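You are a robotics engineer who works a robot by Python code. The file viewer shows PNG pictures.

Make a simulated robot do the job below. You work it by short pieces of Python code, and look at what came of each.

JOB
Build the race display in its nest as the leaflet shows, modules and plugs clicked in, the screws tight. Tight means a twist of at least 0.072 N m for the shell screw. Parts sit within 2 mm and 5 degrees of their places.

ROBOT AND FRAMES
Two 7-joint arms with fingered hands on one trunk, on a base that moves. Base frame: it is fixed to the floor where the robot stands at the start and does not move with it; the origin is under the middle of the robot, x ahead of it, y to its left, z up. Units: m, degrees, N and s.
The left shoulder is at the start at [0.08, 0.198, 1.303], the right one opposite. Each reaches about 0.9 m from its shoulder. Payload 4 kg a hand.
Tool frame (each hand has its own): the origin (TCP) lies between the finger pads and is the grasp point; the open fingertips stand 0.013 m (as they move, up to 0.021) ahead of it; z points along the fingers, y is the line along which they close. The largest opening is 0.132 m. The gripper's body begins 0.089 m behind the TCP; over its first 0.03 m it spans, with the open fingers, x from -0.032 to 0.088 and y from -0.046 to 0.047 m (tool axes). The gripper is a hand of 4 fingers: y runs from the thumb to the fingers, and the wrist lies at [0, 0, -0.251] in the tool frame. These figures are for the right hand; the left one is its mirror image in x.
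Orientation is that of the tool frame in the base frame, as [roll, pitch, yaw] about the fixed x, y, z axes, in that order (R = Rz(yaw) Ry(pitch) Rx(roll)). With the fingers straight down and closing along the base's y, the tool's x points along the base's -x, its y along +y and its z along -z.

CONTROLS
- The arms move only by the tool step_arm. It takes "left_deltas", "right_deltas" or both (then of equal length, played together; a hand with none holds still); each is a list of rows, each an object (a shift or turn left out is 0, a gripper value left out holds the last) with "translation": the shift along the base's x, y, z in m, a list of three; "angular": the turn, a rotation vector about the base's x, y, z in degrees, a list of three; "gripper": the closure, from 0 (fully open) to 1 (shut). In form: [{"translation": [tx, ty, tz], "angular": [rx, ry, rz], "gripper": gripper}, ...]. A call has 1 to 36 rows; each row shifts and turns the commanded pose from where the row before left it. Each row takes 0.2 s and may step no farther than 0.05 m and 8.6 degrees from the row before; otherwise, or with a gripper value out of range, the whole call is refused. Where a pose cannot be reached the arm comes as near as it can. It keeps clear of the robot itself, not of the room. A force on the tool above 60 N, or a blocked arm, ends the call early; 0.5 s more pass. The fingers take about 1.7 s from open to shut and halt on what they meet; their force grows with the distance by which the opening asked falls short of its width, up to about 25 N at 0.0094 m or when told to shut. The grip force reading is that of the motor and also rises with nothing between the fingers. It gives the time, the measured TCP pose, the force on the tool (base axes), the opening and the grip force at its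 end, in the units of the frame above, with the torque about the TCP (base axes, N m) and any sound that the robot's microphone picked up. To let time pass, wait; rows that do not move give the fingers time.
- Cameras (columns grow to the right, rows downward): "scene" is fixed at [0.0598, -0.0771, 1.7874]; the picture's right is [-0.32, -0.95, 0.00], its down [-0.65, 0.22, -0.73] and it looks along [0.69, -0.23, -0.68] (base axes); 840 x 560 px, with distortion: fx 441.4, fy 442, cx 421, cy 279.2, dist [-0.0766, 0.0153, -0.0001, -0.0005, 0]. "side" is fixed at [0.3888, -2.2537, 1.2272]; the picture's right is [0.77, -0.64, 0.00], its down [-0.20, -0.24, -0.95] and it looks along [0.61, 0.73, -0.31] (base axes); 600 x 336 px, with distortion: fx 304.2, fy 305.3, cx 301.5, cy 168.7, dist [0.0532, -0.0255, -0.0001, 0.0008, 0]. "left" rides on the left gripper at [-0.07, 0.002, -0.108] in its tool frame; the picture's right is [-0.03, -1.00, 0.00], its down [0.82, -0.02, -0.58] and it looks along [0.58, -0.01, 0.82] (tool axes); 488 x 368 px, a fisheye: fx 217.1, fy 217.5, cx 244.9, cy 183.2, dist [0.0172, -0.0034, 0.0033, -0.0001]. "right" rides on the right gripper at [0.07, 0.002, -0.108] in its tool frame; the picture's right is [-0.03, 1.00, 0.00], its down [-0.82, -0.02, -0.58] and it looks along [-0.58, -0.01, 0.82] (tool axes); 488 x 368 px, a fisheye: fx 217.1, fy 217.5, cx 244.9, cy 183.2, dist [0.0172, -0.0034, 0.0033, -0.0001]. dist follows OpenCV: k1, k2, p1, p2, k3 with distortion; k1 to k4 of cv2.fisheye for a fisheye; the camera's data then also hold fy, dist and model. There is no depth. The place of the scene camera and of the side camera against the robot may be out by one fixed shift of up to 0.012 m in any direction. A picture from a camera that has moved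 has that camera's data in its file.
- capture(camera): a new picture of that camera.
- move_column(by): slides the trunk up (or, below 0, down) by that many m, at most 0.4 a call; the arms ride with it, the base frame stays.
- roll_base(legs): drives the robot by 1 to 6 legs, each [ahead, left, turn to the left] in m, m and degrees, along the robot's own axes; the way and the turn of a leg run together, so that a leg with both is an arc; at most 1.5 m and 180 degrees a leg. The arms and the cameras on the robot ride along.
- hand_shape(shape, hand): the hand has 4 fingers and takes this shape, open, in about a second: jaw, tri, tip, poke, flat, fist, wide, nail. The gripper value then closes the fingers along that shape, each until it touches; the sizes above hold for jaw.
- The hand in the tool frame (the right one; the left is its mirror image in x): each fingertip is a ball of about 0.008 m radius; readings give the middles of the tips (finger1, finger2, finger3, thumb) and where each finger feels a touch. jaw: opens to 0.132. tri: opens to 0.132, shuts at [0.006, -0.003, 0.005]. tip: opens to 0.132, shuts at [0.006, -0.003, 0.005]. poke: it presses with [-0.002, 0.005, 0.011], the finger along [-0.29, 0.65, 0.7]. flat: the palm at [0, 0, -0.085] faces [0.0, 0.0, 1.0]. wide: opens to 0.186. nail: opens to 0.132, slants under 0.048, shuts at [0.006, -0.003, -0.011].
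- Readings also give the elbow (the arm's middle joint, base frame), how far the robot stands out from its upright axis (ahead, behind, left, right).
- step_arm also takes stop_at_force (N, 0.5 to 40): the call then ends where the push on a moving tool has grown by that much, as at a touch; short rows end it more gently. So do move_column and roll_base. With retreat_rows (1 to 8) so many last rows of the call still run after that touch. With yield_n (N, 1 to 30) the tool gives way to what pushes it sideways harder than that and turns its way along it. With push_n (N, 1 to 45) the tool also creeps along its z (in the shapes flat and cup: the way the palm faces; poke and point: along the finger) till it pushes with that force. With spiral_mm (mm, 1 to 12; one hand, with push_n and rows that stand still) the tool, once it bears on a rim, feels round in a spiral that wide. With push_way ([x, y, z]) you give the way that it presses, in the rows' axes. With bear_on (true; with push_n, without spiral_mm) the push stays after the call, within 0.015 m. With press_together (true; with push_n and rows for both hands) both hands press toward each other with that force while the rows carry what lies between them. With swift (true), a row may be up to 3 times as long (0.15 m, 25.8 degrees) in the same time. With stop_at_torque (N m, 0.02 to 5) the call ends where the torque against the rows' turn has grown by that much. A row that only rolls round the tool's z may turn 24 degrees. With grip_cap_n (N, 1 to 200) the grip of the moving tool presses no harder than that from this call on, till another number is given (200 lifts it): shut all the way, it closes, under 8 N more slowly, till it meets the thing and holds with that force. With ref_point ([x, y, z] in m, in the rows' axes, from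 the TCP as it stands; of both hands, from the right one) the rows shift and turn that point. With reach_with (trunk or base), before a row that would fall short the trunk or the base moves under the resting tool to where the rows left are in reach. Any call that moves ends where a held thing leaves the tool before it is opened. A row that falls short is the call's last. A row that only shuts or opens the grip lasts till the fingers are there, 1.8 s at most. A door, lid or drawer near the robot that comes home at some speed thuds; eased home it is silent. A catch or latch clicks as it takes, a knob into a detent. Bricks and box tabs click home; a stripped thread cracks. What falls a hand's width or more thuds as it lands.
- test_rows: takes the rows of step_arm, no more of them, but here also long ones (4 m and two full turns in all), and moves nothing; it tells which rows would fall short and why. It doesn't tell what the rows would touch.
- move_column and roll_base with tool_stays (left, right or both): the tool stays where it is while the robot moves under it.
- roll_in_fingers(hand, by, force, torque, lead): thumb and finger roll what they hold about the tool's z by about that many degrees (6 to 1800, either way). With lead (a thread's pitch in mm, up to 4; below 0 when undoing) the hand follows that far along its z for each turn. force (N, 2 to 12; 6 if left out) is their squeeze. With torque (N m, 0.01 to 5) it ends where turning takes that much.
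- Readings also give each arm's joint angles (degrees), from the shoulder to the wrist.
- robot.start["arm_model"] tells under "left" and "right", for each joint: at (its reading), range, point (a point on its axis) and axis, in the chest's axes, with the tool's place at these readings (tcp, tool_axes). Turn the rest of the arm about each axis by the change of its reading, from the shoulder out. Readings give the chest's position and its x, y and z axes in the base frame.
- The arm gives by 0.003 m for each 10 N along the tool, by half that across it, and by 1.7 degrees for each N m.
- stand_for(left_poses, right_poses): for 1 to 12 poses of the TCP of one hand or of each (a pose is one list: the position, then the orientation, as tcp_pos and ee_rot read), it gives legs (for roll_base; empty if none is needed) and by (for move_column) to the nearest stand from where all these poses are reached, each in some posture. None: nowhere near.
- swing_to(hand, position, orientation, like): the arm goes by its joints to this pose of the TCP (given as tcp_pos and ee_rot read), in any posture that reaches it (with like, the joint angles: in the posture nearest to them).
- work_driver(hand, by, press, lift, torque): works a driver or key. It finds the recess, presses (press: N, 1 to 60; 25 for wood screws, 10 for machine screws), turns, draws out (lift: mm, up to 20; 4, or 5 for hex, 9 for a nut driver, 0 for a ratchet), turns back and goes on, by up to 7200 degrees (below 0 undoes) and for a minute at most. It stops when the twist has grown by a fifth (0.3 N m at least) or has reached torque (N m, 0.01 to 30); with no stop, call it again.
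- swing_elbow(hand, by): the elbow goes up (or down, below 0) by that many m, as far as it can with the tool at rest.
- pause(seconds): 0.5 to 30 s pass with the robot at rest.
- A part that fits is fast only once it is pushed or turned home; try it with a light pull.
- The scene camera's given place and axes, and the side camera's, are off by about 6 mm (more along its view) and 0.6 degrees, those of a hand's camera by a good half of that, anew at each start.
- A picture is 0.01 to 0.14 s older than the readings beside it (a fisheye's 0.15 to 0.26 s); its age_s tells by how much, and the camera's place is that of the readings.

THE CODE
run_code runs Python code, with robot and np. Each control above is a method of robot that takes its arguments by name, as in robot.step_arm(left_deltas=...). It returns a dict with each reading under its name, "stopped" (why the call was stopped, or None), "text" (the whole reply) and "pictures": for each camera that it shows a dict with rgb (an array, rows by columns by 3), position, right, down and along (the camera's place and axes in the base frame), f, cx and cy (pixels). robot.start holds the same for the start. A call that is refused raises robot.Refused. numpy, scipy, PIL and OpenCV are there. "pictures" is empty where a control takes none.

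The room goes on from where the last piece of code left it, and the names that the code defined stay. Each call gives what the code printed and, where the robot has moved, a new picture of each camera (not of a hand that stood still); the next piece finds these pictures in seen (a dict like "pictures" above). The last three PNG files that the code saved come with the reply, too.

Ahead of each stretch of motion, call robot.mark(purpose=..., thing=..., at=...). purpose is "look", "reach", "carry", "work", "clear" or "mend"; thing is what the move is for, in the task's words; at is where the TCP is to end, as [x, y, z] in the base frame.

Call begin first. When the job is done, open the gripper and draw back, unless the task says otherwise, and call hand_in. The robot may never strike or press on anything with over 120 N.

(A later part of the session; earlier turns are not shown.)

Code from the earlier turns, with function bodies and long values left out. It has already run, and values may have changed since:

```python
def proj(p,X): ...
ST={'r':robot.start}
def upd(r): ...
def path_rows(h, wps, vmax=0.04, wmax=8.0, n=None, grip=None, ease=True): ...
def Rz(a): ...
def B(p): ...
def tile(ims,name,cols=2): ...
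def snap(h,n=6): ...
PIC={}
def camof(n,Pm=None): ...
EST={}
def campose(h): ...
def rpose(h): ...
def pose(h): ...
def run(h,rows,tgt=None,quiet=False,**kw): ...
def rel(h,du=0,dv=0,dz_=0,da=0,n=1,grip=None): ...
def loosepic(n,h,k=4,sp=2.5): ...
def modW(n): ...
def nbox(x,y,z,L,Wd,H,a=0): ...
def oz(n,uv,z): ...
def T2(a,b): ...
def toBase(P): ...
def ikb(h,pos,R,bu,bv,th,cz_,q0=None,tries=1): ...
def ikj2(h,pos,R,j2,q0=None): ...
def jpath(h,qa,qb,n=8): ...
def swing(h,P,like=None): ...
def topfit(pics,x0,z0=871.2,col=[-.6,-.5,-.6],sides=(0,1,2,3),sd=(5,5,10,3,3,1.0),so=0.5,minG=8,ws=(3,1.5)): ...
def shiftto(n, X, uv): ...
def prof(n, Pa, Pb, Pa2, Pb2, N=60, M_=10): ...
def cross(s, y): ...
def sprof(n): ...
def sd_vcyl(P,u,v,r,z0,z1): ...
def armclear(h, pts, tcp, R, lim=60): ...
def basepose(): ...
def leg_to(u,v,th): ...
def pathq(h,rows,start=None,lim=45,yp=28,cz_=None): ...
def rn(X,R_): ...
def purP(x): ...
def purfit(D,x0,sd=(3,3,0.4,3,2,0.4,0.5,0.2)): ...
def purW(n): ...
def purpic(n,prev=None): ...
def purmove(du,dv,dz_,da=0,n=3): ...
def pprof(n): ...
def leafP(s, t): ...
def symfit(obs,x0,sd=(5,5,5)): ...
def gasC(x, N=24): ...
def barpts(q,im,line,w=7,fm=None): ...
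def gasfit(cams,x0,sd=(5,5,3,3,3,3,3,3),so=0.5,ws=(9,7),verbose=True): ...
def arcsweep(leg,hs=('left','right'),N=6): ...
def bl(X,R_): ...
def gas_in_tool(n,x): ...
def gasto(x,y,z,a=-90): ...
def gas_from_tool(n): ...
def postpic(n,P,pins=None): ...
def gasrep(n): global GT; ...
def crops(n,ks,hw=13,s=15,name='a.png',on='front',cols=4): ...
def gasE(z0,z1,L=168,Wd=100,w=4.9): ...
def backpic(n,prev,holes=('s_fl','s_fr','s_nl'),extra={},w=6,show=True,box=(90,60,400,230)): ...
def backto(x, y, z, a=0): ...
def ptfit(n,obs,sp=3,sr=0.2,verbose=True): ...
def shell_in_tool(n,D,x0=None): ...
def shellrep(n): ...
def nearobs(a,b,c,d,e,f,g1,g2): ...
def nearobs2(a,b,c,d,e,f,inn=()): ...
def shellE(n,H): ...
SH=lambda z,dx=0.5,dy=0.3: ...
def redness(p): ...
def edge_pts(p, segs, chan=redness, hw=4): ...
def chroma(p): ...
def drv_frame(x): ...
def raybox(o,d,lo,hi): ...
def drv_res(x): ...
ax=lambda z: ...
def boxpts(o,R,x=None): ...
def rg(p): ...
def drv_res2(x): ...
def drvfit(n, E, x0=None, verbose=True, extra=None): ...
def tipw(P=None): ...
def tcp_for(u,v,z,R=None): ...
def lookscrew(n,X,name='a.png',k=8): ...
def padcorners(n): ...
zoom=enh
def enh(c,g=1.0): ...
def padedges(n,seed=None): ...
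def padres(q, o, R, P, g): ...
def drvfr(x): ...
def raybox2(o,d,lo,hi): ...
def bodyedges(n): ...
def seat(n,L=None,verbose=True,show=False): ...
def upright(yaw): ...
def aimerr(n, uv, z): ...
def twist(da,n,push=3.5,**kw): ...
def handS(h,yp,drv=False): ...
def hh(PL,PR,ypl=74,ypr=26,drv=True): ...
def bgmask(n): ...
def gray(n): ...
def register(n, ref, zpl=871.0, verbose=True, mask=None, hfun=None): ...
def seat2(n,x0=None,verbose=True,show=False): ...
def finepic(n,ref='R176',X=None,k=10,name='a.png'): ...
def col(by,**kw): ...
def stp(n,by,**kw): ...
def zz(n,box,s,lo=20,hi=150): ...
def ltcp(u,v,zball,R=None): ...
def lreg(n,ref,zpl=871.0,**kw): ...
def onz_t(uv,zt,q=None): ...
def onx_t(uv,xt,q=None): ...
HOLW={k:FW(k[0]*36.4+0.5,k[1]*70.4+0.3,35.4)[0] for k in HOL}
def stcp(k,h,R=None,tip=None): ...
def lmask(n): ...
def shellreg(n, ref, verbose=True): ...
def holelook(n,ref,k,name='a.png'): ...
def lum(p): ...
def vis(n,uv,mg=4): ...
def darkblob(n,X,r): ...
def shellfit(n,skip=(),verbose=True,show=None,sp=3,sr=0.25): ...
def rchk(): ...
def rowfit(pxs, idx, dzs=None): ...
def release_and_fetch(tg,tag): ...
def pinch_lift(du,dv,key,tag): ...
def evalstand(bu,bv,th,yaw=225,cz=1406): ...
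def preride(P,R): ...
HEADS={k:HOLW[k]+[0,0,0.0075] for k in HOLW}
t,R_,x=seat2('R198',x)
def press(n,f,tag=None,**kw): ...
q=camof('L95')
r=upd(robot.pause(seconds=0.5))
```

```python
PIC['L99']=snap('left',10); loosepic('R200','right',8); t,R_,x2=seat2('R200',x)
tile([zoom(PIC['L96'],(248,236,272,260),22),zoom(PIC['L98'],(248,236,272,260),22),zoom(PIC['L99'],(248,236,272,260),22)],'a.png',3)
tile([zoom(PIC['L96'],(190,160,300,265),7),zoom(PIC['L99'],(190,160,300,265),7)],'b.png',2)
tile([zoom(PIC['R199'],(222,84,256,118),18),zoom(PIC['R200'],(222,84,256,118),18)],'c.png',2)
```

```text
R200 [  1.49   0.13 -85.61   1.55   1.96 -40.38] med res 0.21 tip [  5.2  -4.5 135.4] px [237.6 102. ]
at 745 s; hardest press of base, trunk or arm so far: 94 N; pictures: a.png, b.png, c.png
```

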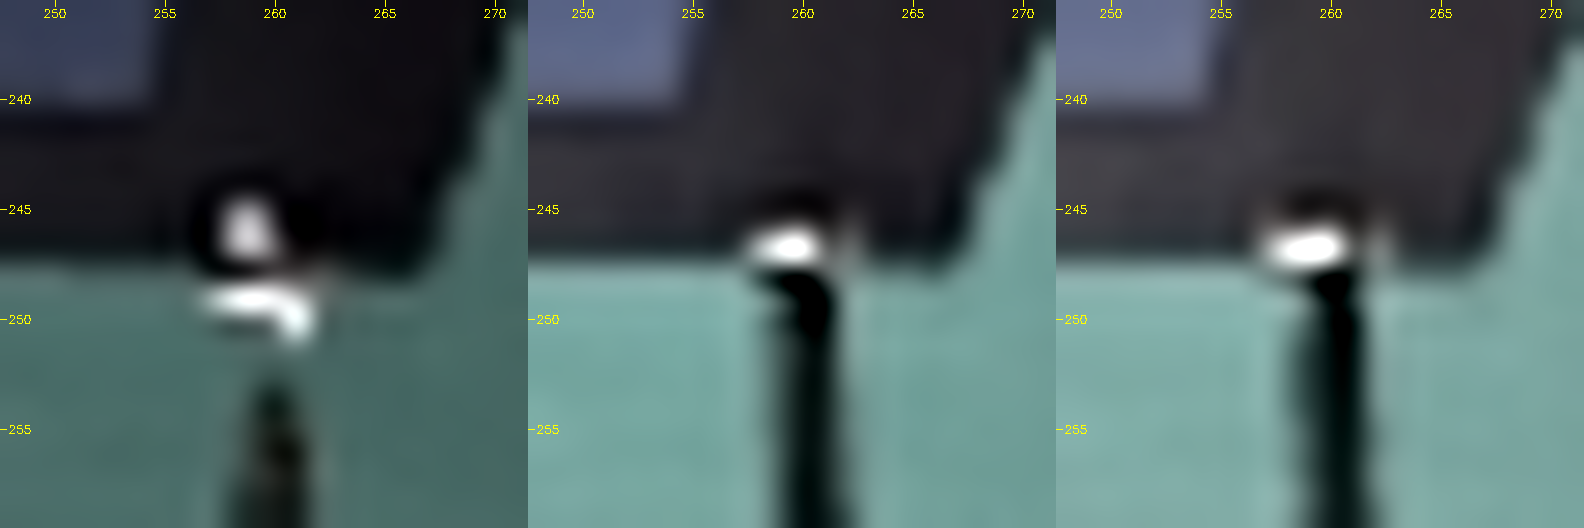

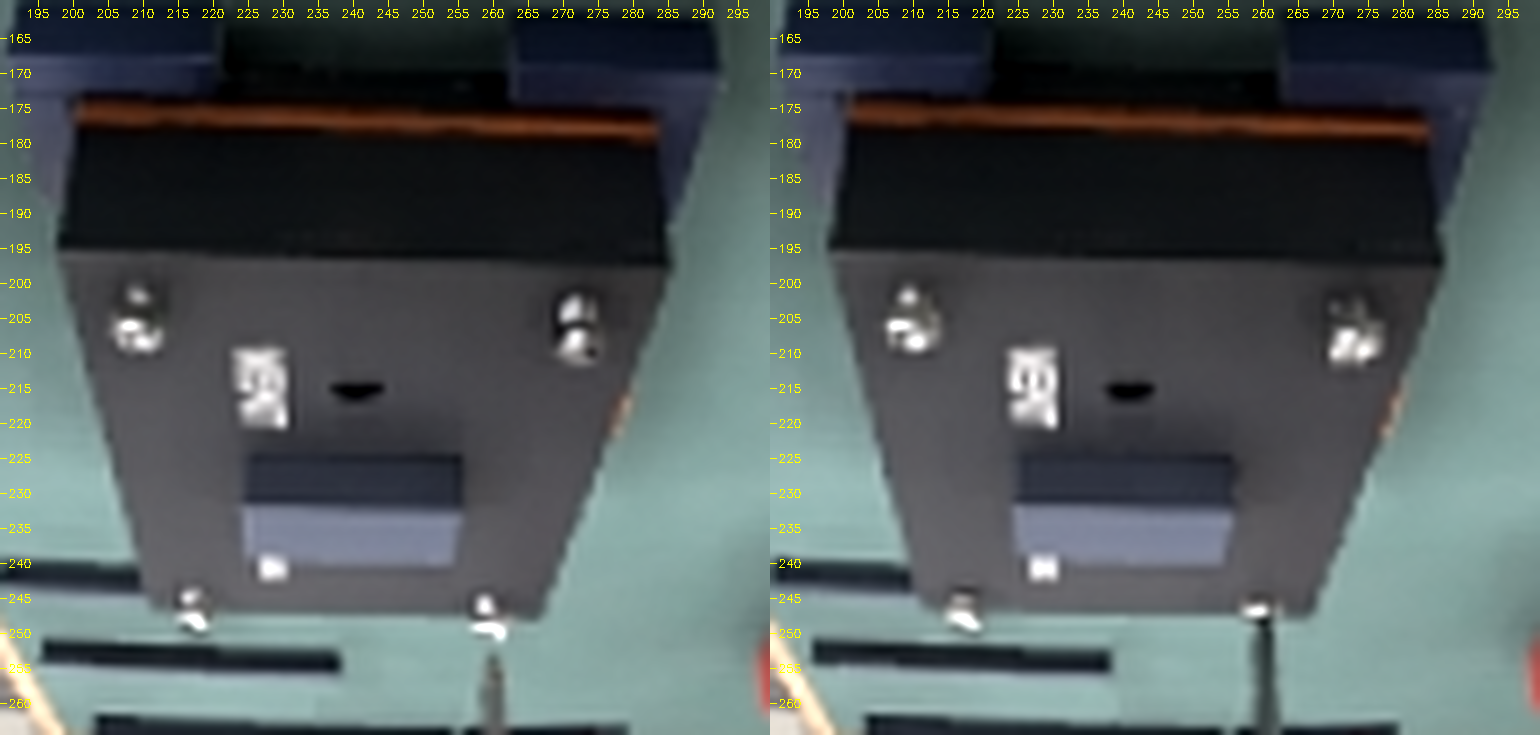

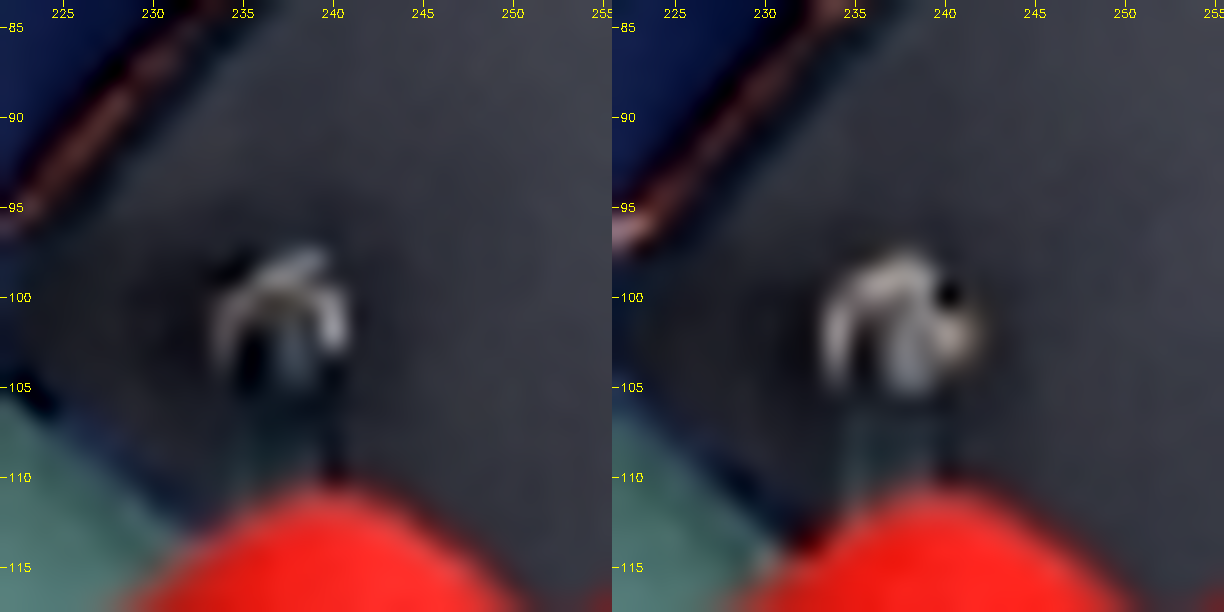

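```python
x=x2; TIP=t.copy(); RDT=R_@Rz(-x[5])
def to_screw(k,h=5.5,off=(0,0),yaw=222):
    Rr=upright(yaw); X=B(HEADS[k])*1000; tg=tcp_for(X[0]+off[0],X[1]+off[1],X[2]+h,Rr)
    p,R=pose('right'); z0=tipw()[2]
    robot.mark(purpose='carry',thing='electric driver',at=tg.tolist())
    up=np.array([0,0,1e-3])
    rows=rel('right',0,0,4,n=1)+rel('right',0,0,8,n=1)
    EST['right']=(p+up*12,R)
    rows+=path_rows('right',[(p+up*(945-z0),None),(tg+up*(945-X[2]-h),Rr),(tg,None)],vmax=0.03)
    EST['right']=(p,R)
    return run('right',rows+rel('right',n=2),(tg,Rr))
EST['right']=rpose('right')
r=to_screw((-1,1),off=(0,1))
loosepic('R201','right',8); t,R_,x=seat2('R201',x); TIP=t.copy(); RDT=R_@Rz(-x[5]); print(tipw())
PIC['L100']=snap('left',8)
tile([zoom(PIC['R201'],(222,84,256,118),18),zoom(PIC['L100'],(192,193,226,227),18)],'a.png',2)
tile([zoom(PIC['L100'],(190,160,300,265),8)],'b.png',1)
```

```text
t=747.4 right cam [ 741.2 -233.5 1064.8] [-138.4     1.48   -1.56] | read [ 740.6 -232.3 1064.2] [-138.4    1.4   -1.7] | aim [ 742.5 -232.8 1065.5] [-138.03    1.55   -1.96]
   F [ 0.3  0.1 -3.7] T [0.02, 0.0, 0.0] open 0.0188 grip 24.9 q [-39.7, -0.3, 72.4, 41.5, 123.1, 145.5, 45.5]
   > left_mean force: [-0.25, 0.29, -0.14]
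   > right_mean force: [-0.06, -0.48, -3.34]
   > right_touch: [[0.0138, 0.0154, 0.013], [-0.0146, 0.013, 0.012], [-0.0141, -0.014, 0.0119], [0.0194, -0.0129, 0.0091]]
   > hardest press of base, trunk or arm so far: 94 N
R201 [  1.54   0.03 -85.73   1.45   2.1  -39.96] med res 0.22 tip [  4.9  -4.9 135.2] px [237.3 102.3]
[ 740.9682 -235.4093  929.4203]
at 747 s; hardest press of base, trunk or arm so far: 94 N; pictures: scene, right, side, a.png, b.png
```

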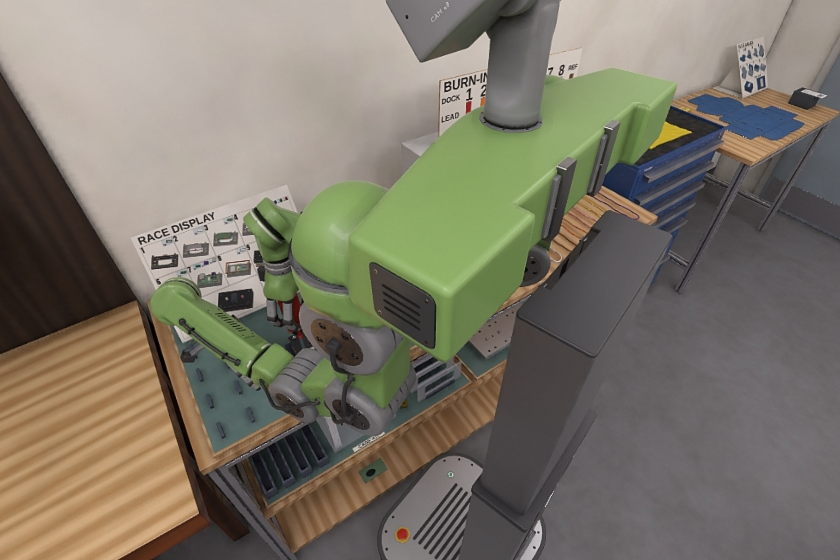

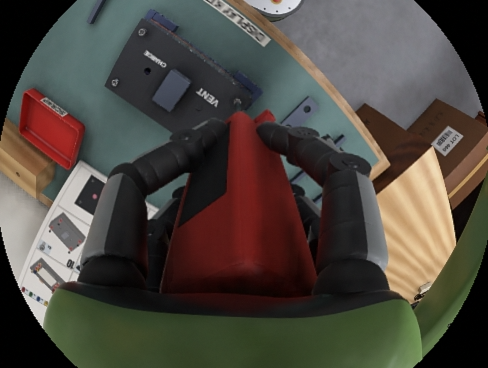

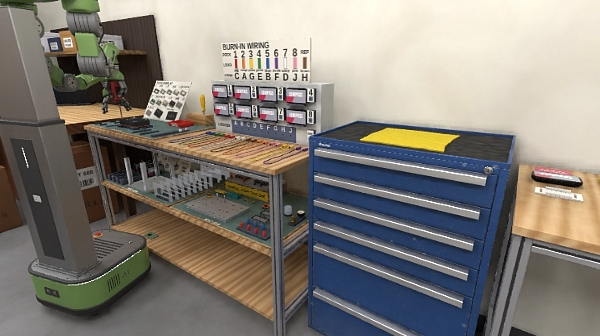

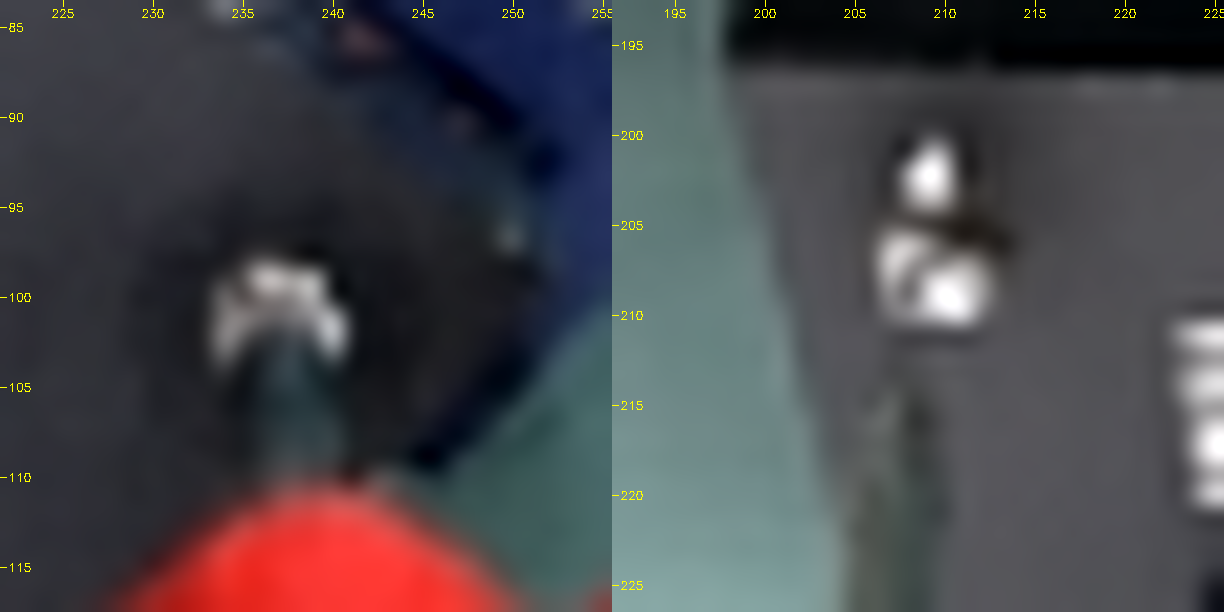

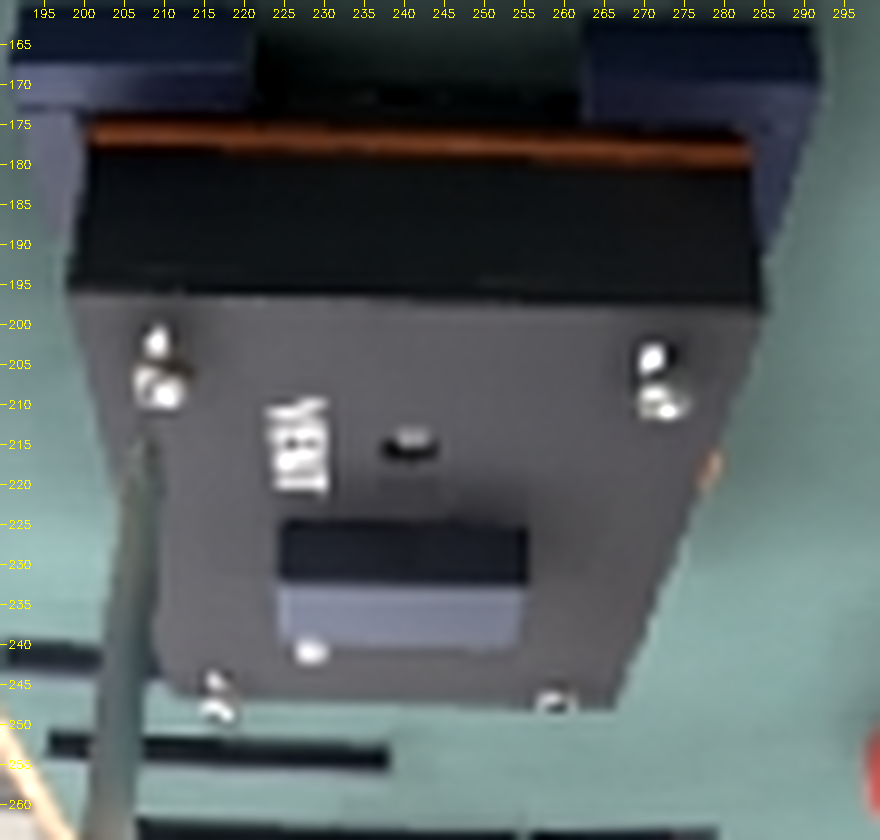

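```python
def drive(k,du,dv,n=22):
    X=B(HOLW[k])*1000; robot.mark(purpose='work',thing='shell screw',at=tcp_for(X[0],X[1],916,pose('right')[1]).tolist())
    r=upd(robot.step_arm(right_deltas=rel('right',du,dv,0,n=1)+rel('right',n=3),push_n=4,push_way=[0,0,-1])); EST['right']=campose('right')
    z=tipw(rpose('right'))[2]; print('seated',np.round(tipw(rpose('right')),1),np.round(B(r['right_contact_force']),1))
    if z<923: r=press(n,10.5)
    return r
r=drive((-1,1),0.7,-0.3)
PIC['R202']=snap('right',3); PIC['L101']=snap('left',3); rchk()
tile([zoom(PIC['R202'],(222,84,256,118),18),zoom(PIC['L101'],(192,193,226,227),18)],'a.png',2)
```

```text
seated [ 740.9 -233.9  921.4] [ 0.7  0.3 -0.8]
t 753.2 tip [ 742.6 -233.1  918.3] read [ 742.8 -232.1  918.3] F [1.  0.6 7.4] T [0.02, -0.04, 0.01] None
   > right_mean force: [-0.04, 0.32, 6.23]
   R tips [[17.8, 18.0, 4.8], [-17.5, 14.3, 3.7], [-18.3, -16.0, 4.3], [22.3, -12.8, 3.4]] grip 24.8 F [0.8, 0.9, 7.4]
at 754 s; hardest press of base, trunk or arm so far: 94 N; pictures: scene, right, side, a.png
```

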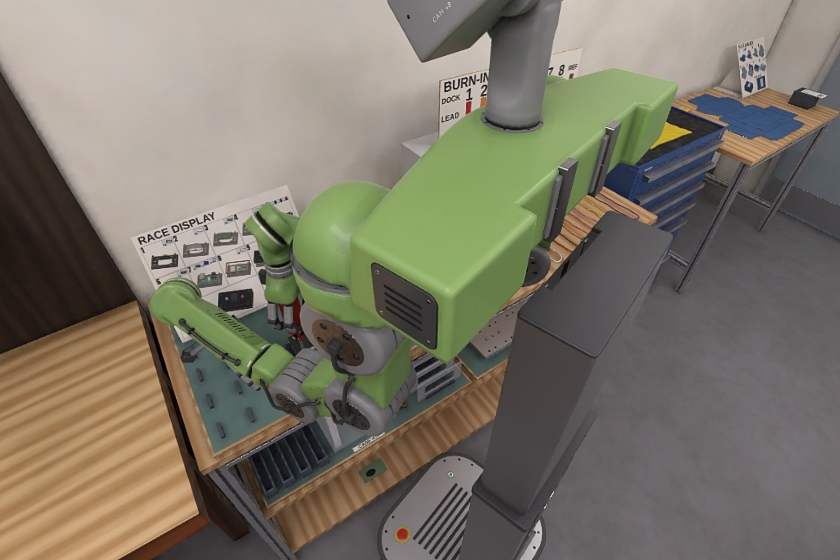

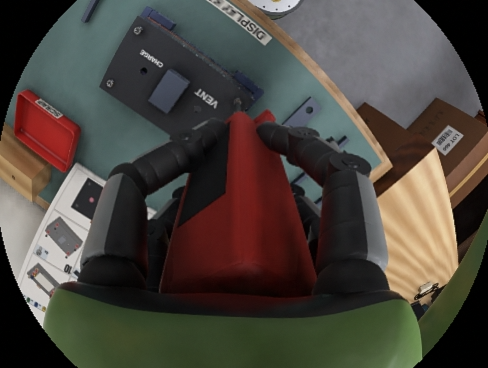

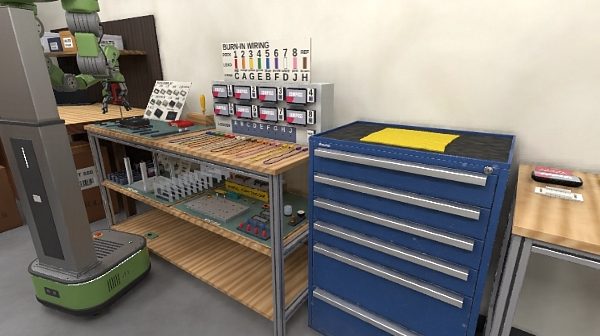

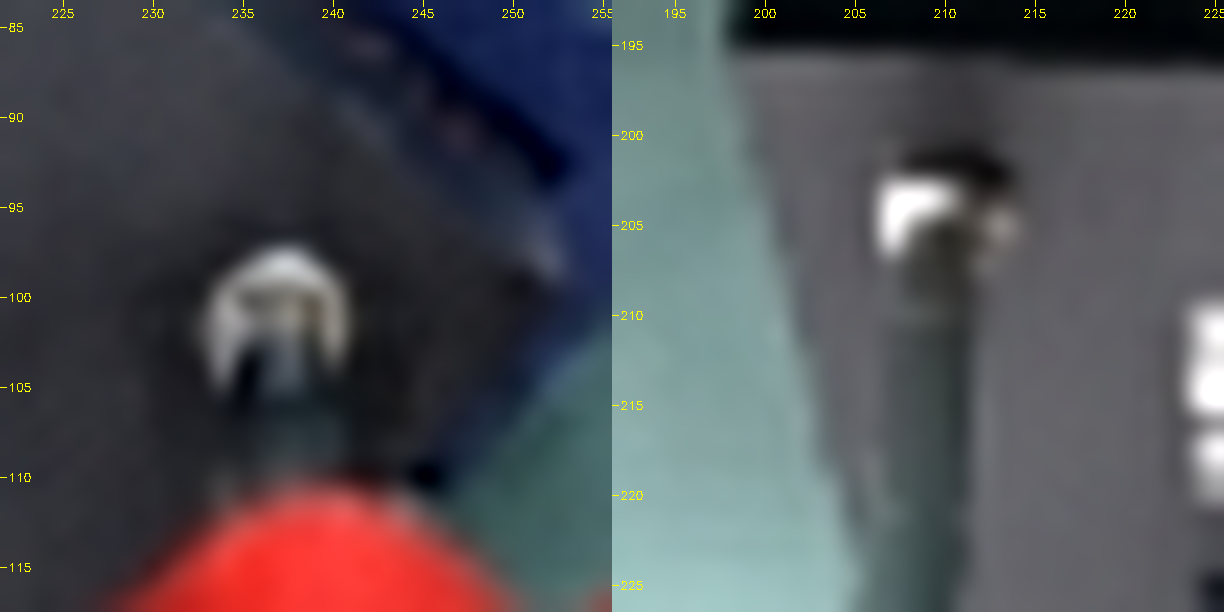

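```python
def finish(maxn=4):
    for i in range(maxn):
        r=upd(robot.pause(seconds=0.5)); EST['right']=campose('right')
        print('t',r['time'],'tip',np.round(tipw(rpose('right')),1),'F',np.round(B(np.array(r['right_mean force'])),1),'T',r['right_wrist_torque'],[l for l in r['text'].split('\n') if 'sound' in l or 'hear' in l])
        if r['right_wrist_torque'][2]>0.12 or r['right_mean force'][2]<2.0: break
    return r
r=finish(); rchk()
PIC['L102']=snap('left',4)
tile([zoom(PIC['L101'],(192,193,226,227),18),zoom(PIC['L102'],(192,193,226,227),18)],'a.png',2)
```

```text
t 757.4 tip [ 741.5 -233.   916.7] F [-0.3  0.4  3.3] T [0.07, -0.01, 0.34] []
   R tips [[18.2, 17.3, 5.3], [-17.5, 14.3, 3.7], [-18.3, -16.0, 4.3], [22.3, -12.8, 3.4]] grip 24.7 F [0.6, 0.0, 2.9]
at 758 s; hardest press of base, trunk or arm so far: 94 N; pictures: scene, side, a.png
```

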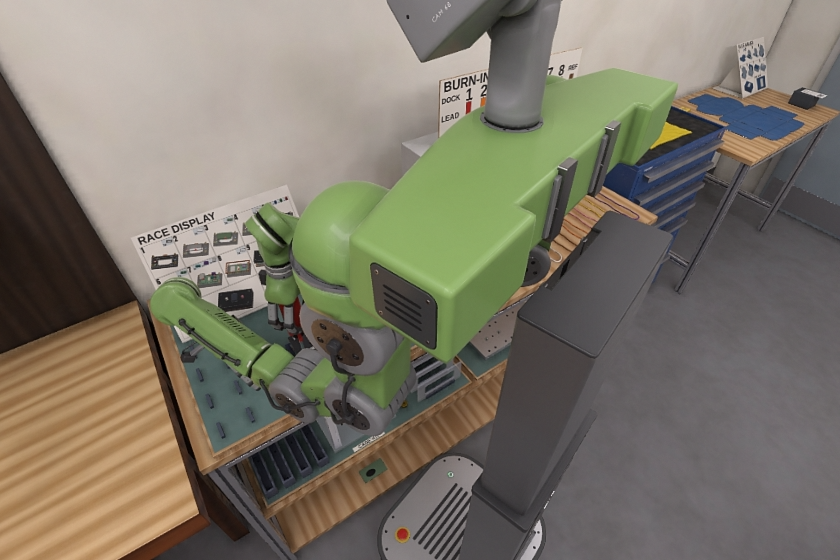

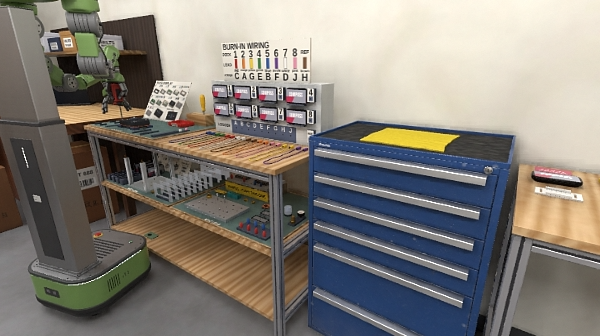

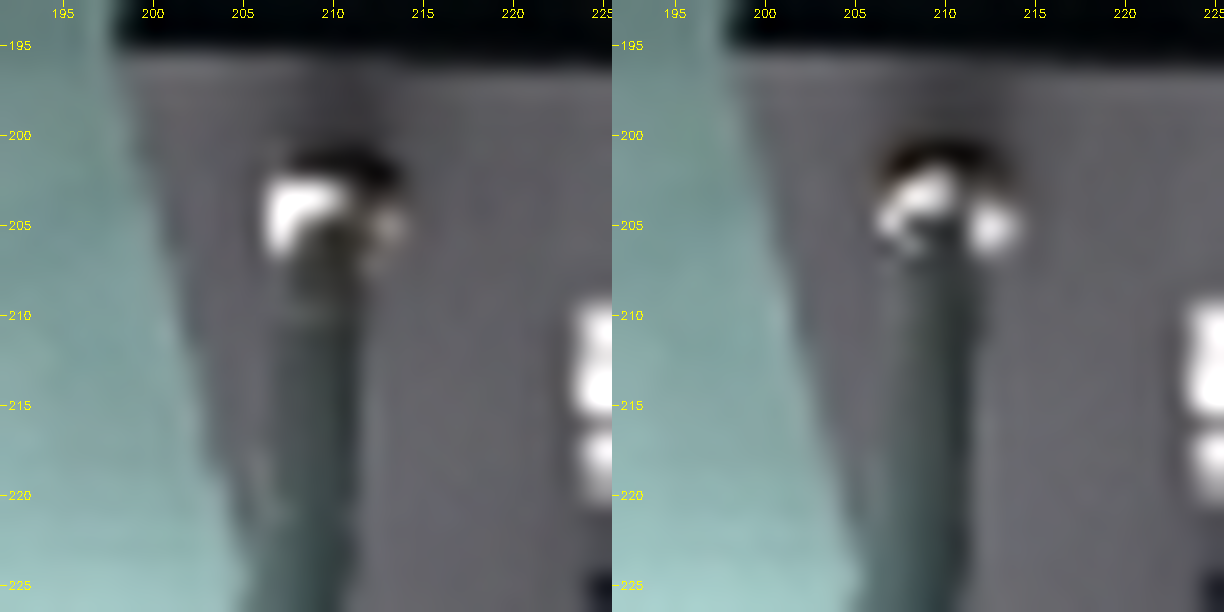

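```python
loosepic('R203','right',4); t,R_,x2=seat2('R203',x)
EST['right']=rpose('right')
r=to_screw((-1,-1),off=(0,1)); rchk()
loosepic('R204','right',8); t,R_,x=seat2('R204',x); TIP=t.copy(); RDT=R_@Rz(-x[5]); print(tipw())
PIC['L103']=snap('left',8)
tile([zoom(PIC['R204'],(222,84,256,118),18),zoom(PIC['L103'],(200,233,234,267),18)],'a.png',2)
tile([zoom(PIC['L103'],(190,160,300,265),8)],'b.png',1)
```

```text
R203 [  1.61  -0.09 -85.93   1.35   2.   -39.86] med res 0.17 tip [  4.8  -4.8 135.1] px [237.4 102.4]
t=763.4 right cam [ 745.1 -377.2 1063.4] [-138.44    1.02   -1.9 ] | read [ 743.7 -376.5 1063.5] [-138.3    1.1   -2. ] | aim [ 741.2 -373.5 1065.4] [-138.03    1.44   -2.1 ]
   F [-0.4  0.  -3.3] T [0.0, 0.03, -0.01] open 0.0191 grip 25.3 q [-25.8, -32.0, 89.8, 59.5, 114.2, 157.0, 22.3]
   > left_mean force: [-0.44, 0.08, 0.33]
   > right_mean force: [0.03, 0.28, -3.4]
   > right_touch: [[0.0138, 0.0155, 0.0131], [-0.0147, 0.012, 0.0113], [-0.0142, -0.0155, 0.0129], [0.0195, -0.0128, 0.0095]]
   > hardest press of base, trunk or arm so far: 94 N
   R tips [[17.8, 17.7, 5.3], [-17.5, 14.3, 3.7], [-18.3, -16.0, 4.3], [22.3, -12.8, 3.4]] grip 25.3 F [-0.4, -0.1, -3.3]
R204 [  1.52  -0.15 -85.39   1.54   1.91 -39.86] med res 0.21 tip [  5.2  -4.7 135.6] px [237.5 102. ]
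[ 743.2067 -379.1     927.6237]
at 763 s; hardest press of base, trunk or arm so far: 94 N; pictures: scene, right, side, a.png, b.png
```

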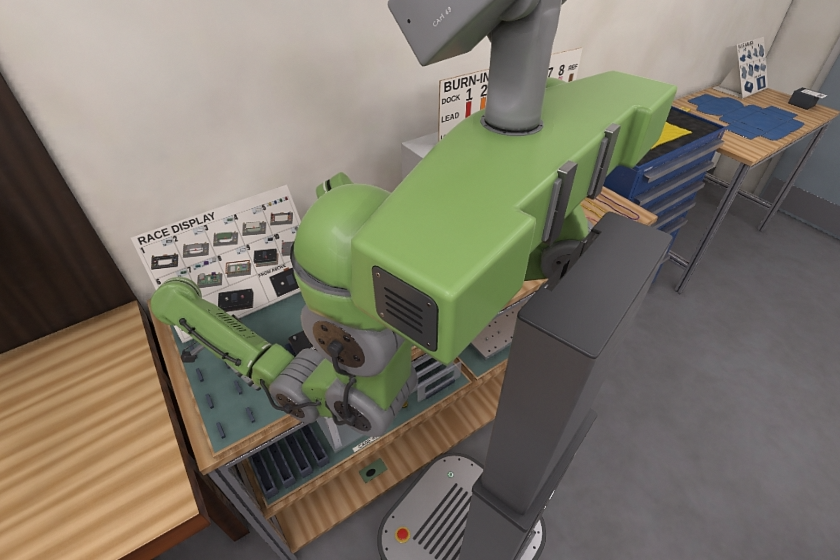

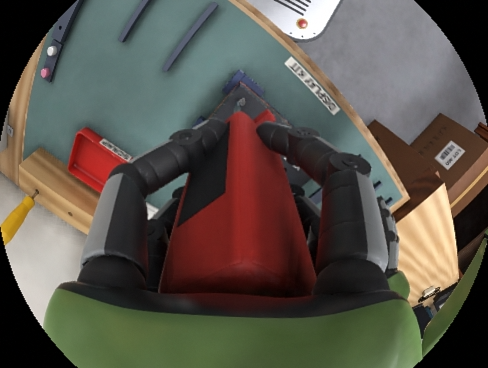

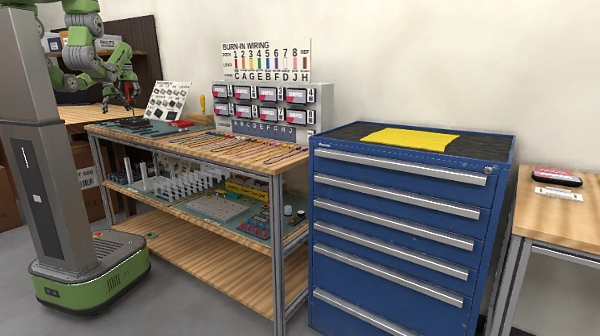

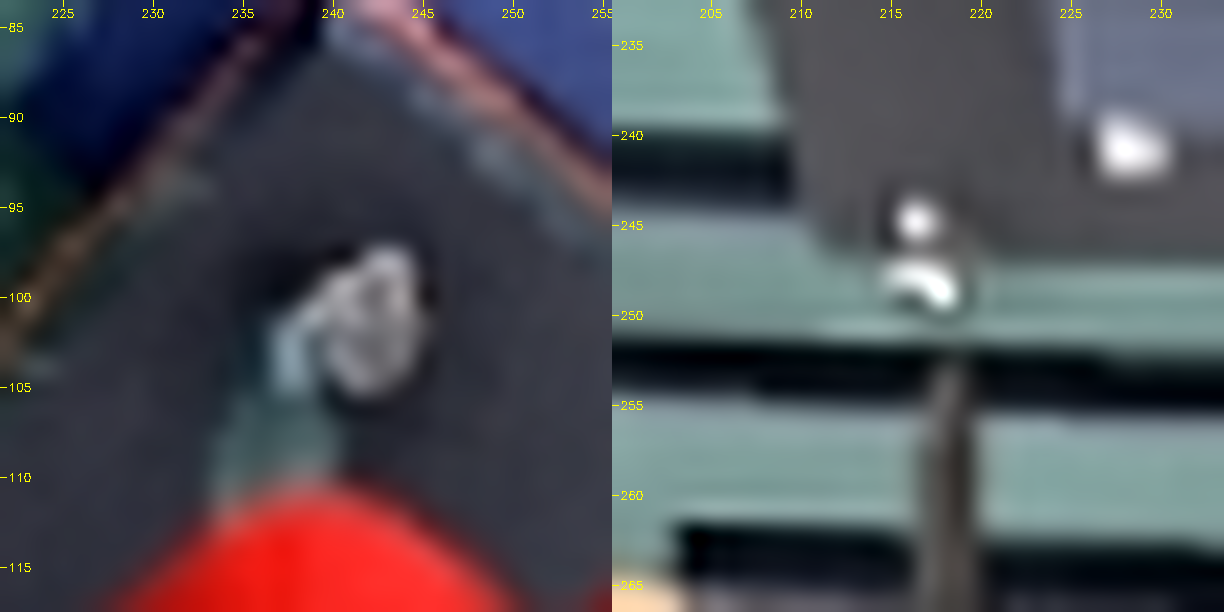

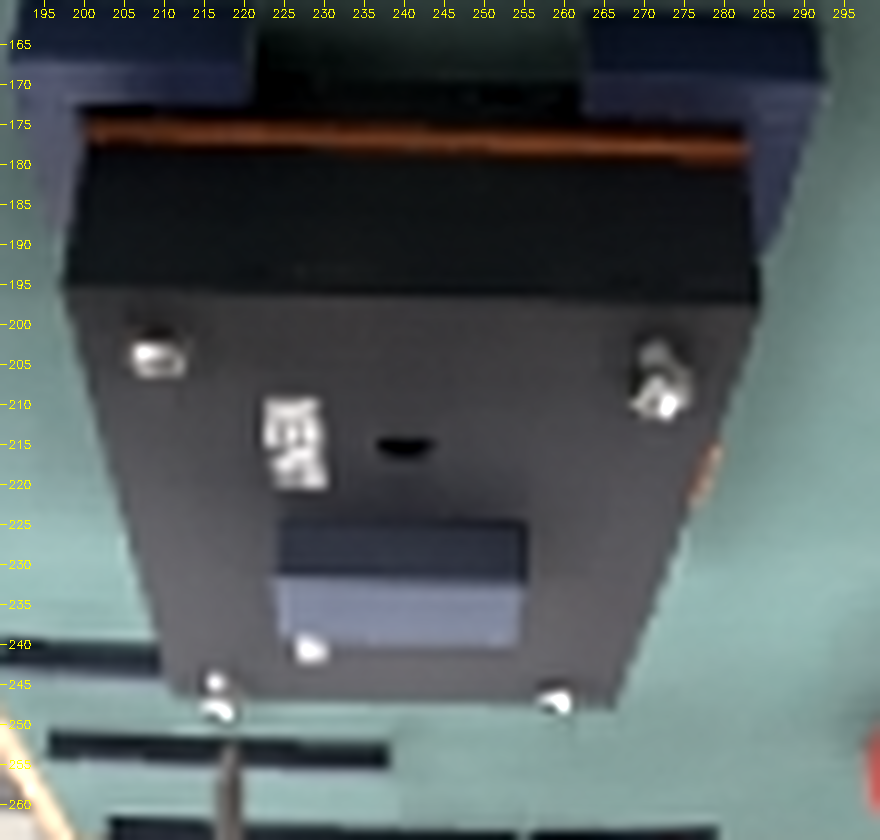

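```python
r=run('right',rel('right',-2.2,2.5,0,n=1)+rel('right',n=2))
PIC['R205']=snap('right',8); PIC['L104']=snap('left',8)
tile([zoom(PIC['R205'],(222,84,256,118),18),zoom(PIC['L104'],(200,233,234,267),18)],'a.png',2)
```

```text
t=764.1 right cam [ 741.5 -373.9 1062.5] [-138.32    1.02   -1.93] | read [ 741.9 -371.9 1062.8] [-138.3    1.1   -2. ]
   F [-1.1 -0.4 -2.6] T [0.0, -0.01, -0.02] open 0.0191 grip 24.7 q [-26.4, -31.7, 89.4, 59.6, 114.2, 157.1, 22.9]
   > left_mean force: [-0.33, -0.07, -0.01]
   > right_mean force: [0.18, -0.34, -3.41]
   > right_touch: [[0.0142, 0.0167, 0.0132], [-0.0141, 0.0116, 0.0119], [-0.0139, -0.015, 0.0129], [0.0191, -0.0136, 0.0091]]
   > hardest press of base, trunk or arm so far: 94 N
at 764 s; hardest press of base, trunk or arm so far: 94 N; pictures: scene, right, side, a.png
```

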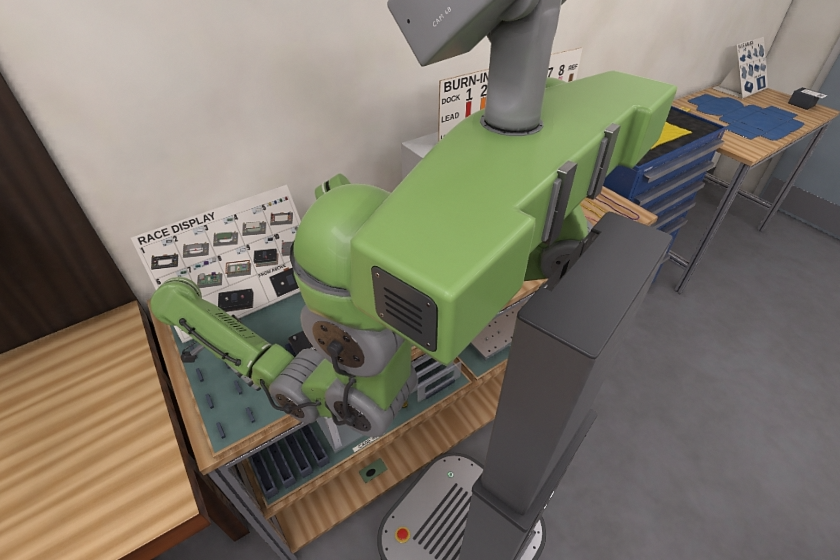

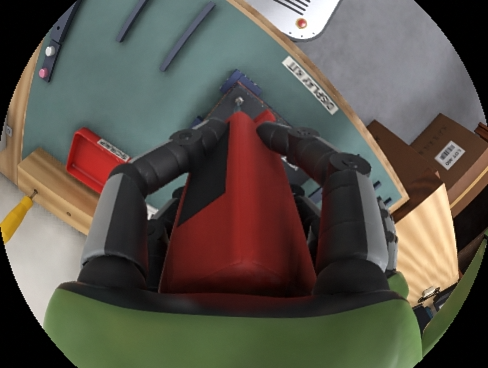

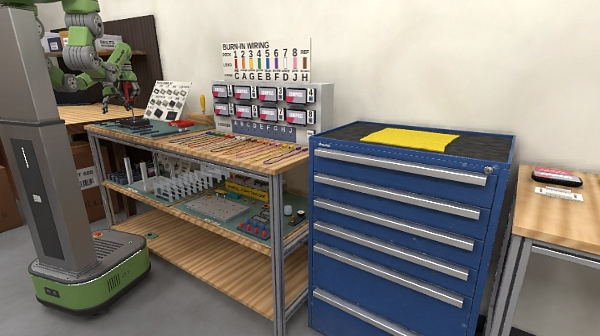

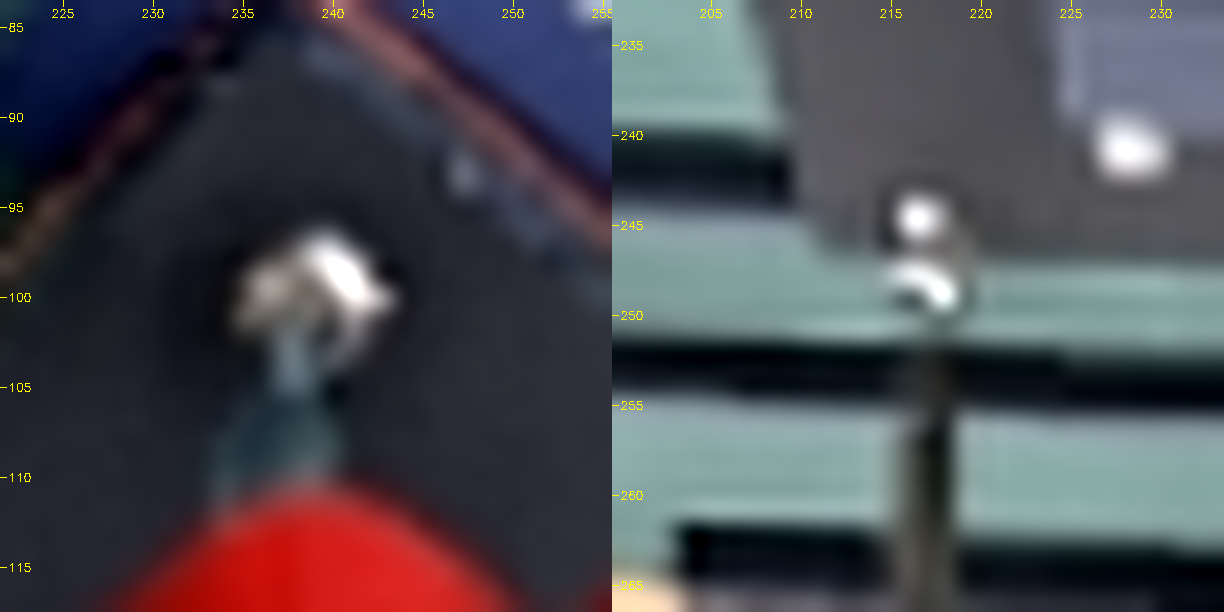

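```python
r=drive((-1,-1),-0.5,0,n=23)
r=finish(8); rchk()
PIC['L105']=snap('left',4)
tile([zoom(PIC['L104'],(200,233,234,267),18),zoom(PIC['L105'],(200,233,234,267),18)],'a.png',2)
```

```text
seated [ 738.5 -374.1  921.7] [ 0.5  1.2 -1.8]
t 770.3 tip [ 739.4 -374.9  917.6] read [ 739.3 -373.5  916.7] F [-0.4  0.5  6.7] T [0.01, 0.08, -0.02] None
   > right_mean force: [0.04, 0.53, 6.08]
t 771.0 tip [ 739.4 -373.3  916.2] F [0.1 0.2 6.2] T [0.04, 0.02, 0.0] []
t 771.7 tip [ 738.  -374.6  916.7] F [0.2 0.4 5.6] T [0.05, 0.01, 0.3] []
   R tips [[17.8, 16.7, 4.8], [-17.5, 14.3, 3.7], [-18.3, -16.0, 4.3], [22.3, -12.8, 3.4]] grip 24.4 F [-0.2, 0.2, 5.2]
at 772 s; hardest press of base, trunk or arm so far: 94 N; pictures: scene, right, side, a.png
```

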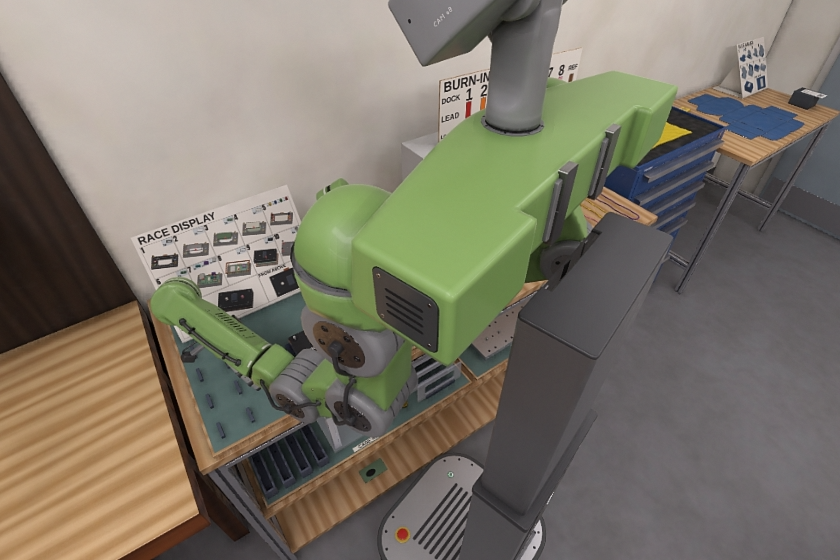

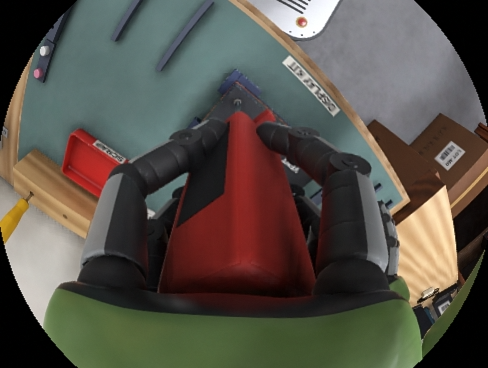

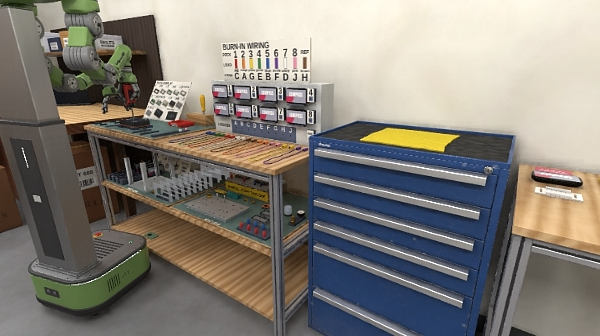

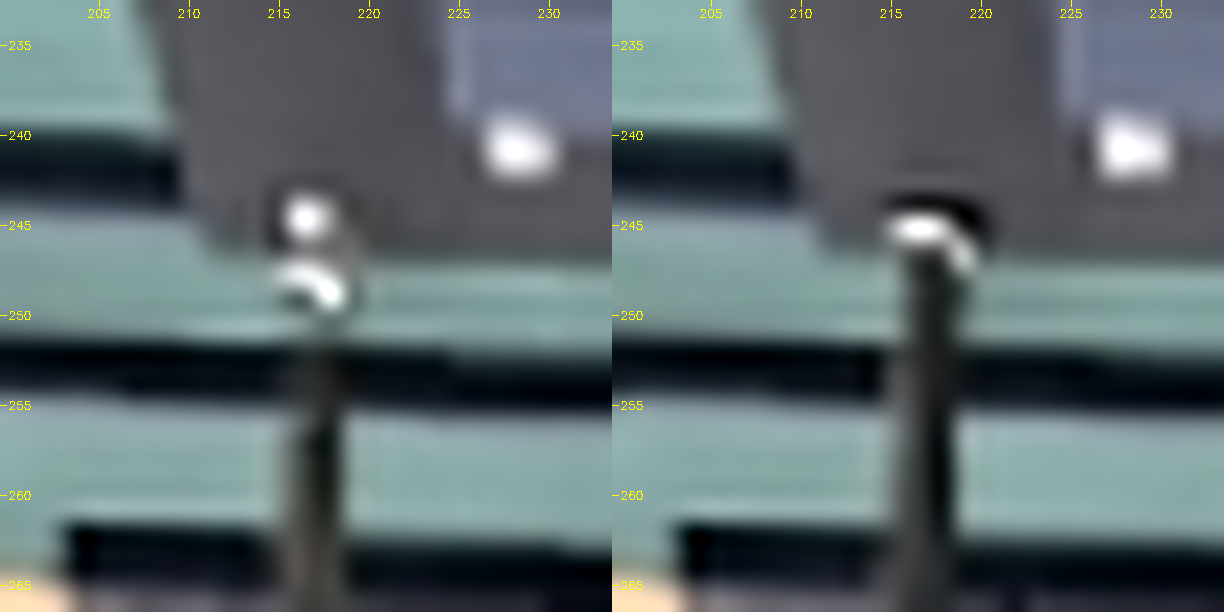

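```python
print([l for l in ST['r']['text'].split('\n') if not l.startswith(('left','right'))])
EST['right']=rpose('right')
r=to_screw((1,1),off=(0,1)); rchk()
loosepic('R206','right',8); t,R_,x=seat2('R206',x); TIP=t.copy(); RDT=R_@Rz(-x[5]); print(tipw())
PIC['L106']=snap('left',8)
tile([zoom(PIC['R206'],(222,84,256,118),18),zoom(PIC['L106'],(256,194,290,228),18)],'a.png',2)
```

```text
['time: 771.7', 'trunk travel left (down, up): [-0.821, 0.019]', 'robot x, y, heading: [0.452, -0.3401, 31.4]', 'stands out: [0.593, 0.275, 0.34, 0.311]', 'chest position: [0.4561, -0.3391, 1.4083]', 'chest axes: [[0.8558, 0.5172, -0.0015], [-0.5172, 0.8558, -0.0006], [0.001, 0.0013, 1.0]]', 'hardest press of base, trunk or arm so far: 94 N', 'stops so far: 5']
t=775.6 right cam [ 815.4 -233.9 1061.2] [-138.29    1.36   -1.98] | read [ 816.3 -234.8 1060.5] [-138.4    1.2   -2.1] | aim [ 815.1 -233.2 1065.7] [-138.03    1.54   -1.91]
   F [ 0.4  0.2 -3.3] T [-0.02, -0.01, -0.01] open 0.0185 grip 25.1 q [-32.6, 13.9, 61.5, 35.4, 127.7, 140.4, 42.4]
   > left_mean force: [0.11, 0.13, -0.17]
   > right_mean force: [0.11, 0.24, -3.52]
   > right_touch: [[0.0135, 0.0157, 0.0132], [-0.0139, 0.0123, 0.0116], [-0.0137, -0.0147, 0.0126], [0.0183, -0.0127, 0.0091]]
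   > hardest press of base, trunk or arm so far: 94 N
   R tips [[17.8, 16.7, 4.8], [-17.5, 14.3, 3.7], [-18.3, -16.0, 4.3], [22.3, -12.8, 3.4]] grip 25.1 F [0.3, 0.3, -3.3]
R206 [  1.63  -0.37 -85.41   1.51   1.77 -39.78] med res 0.16 tip [  5.2  -4.6 135.6] px [237.6 102. ]
[ 813.8185 -235.1532  925.4524]
at 776 s; hardest press of base, trunk or arm so far: 94 N; pictures: scene, right, side, a.png
```

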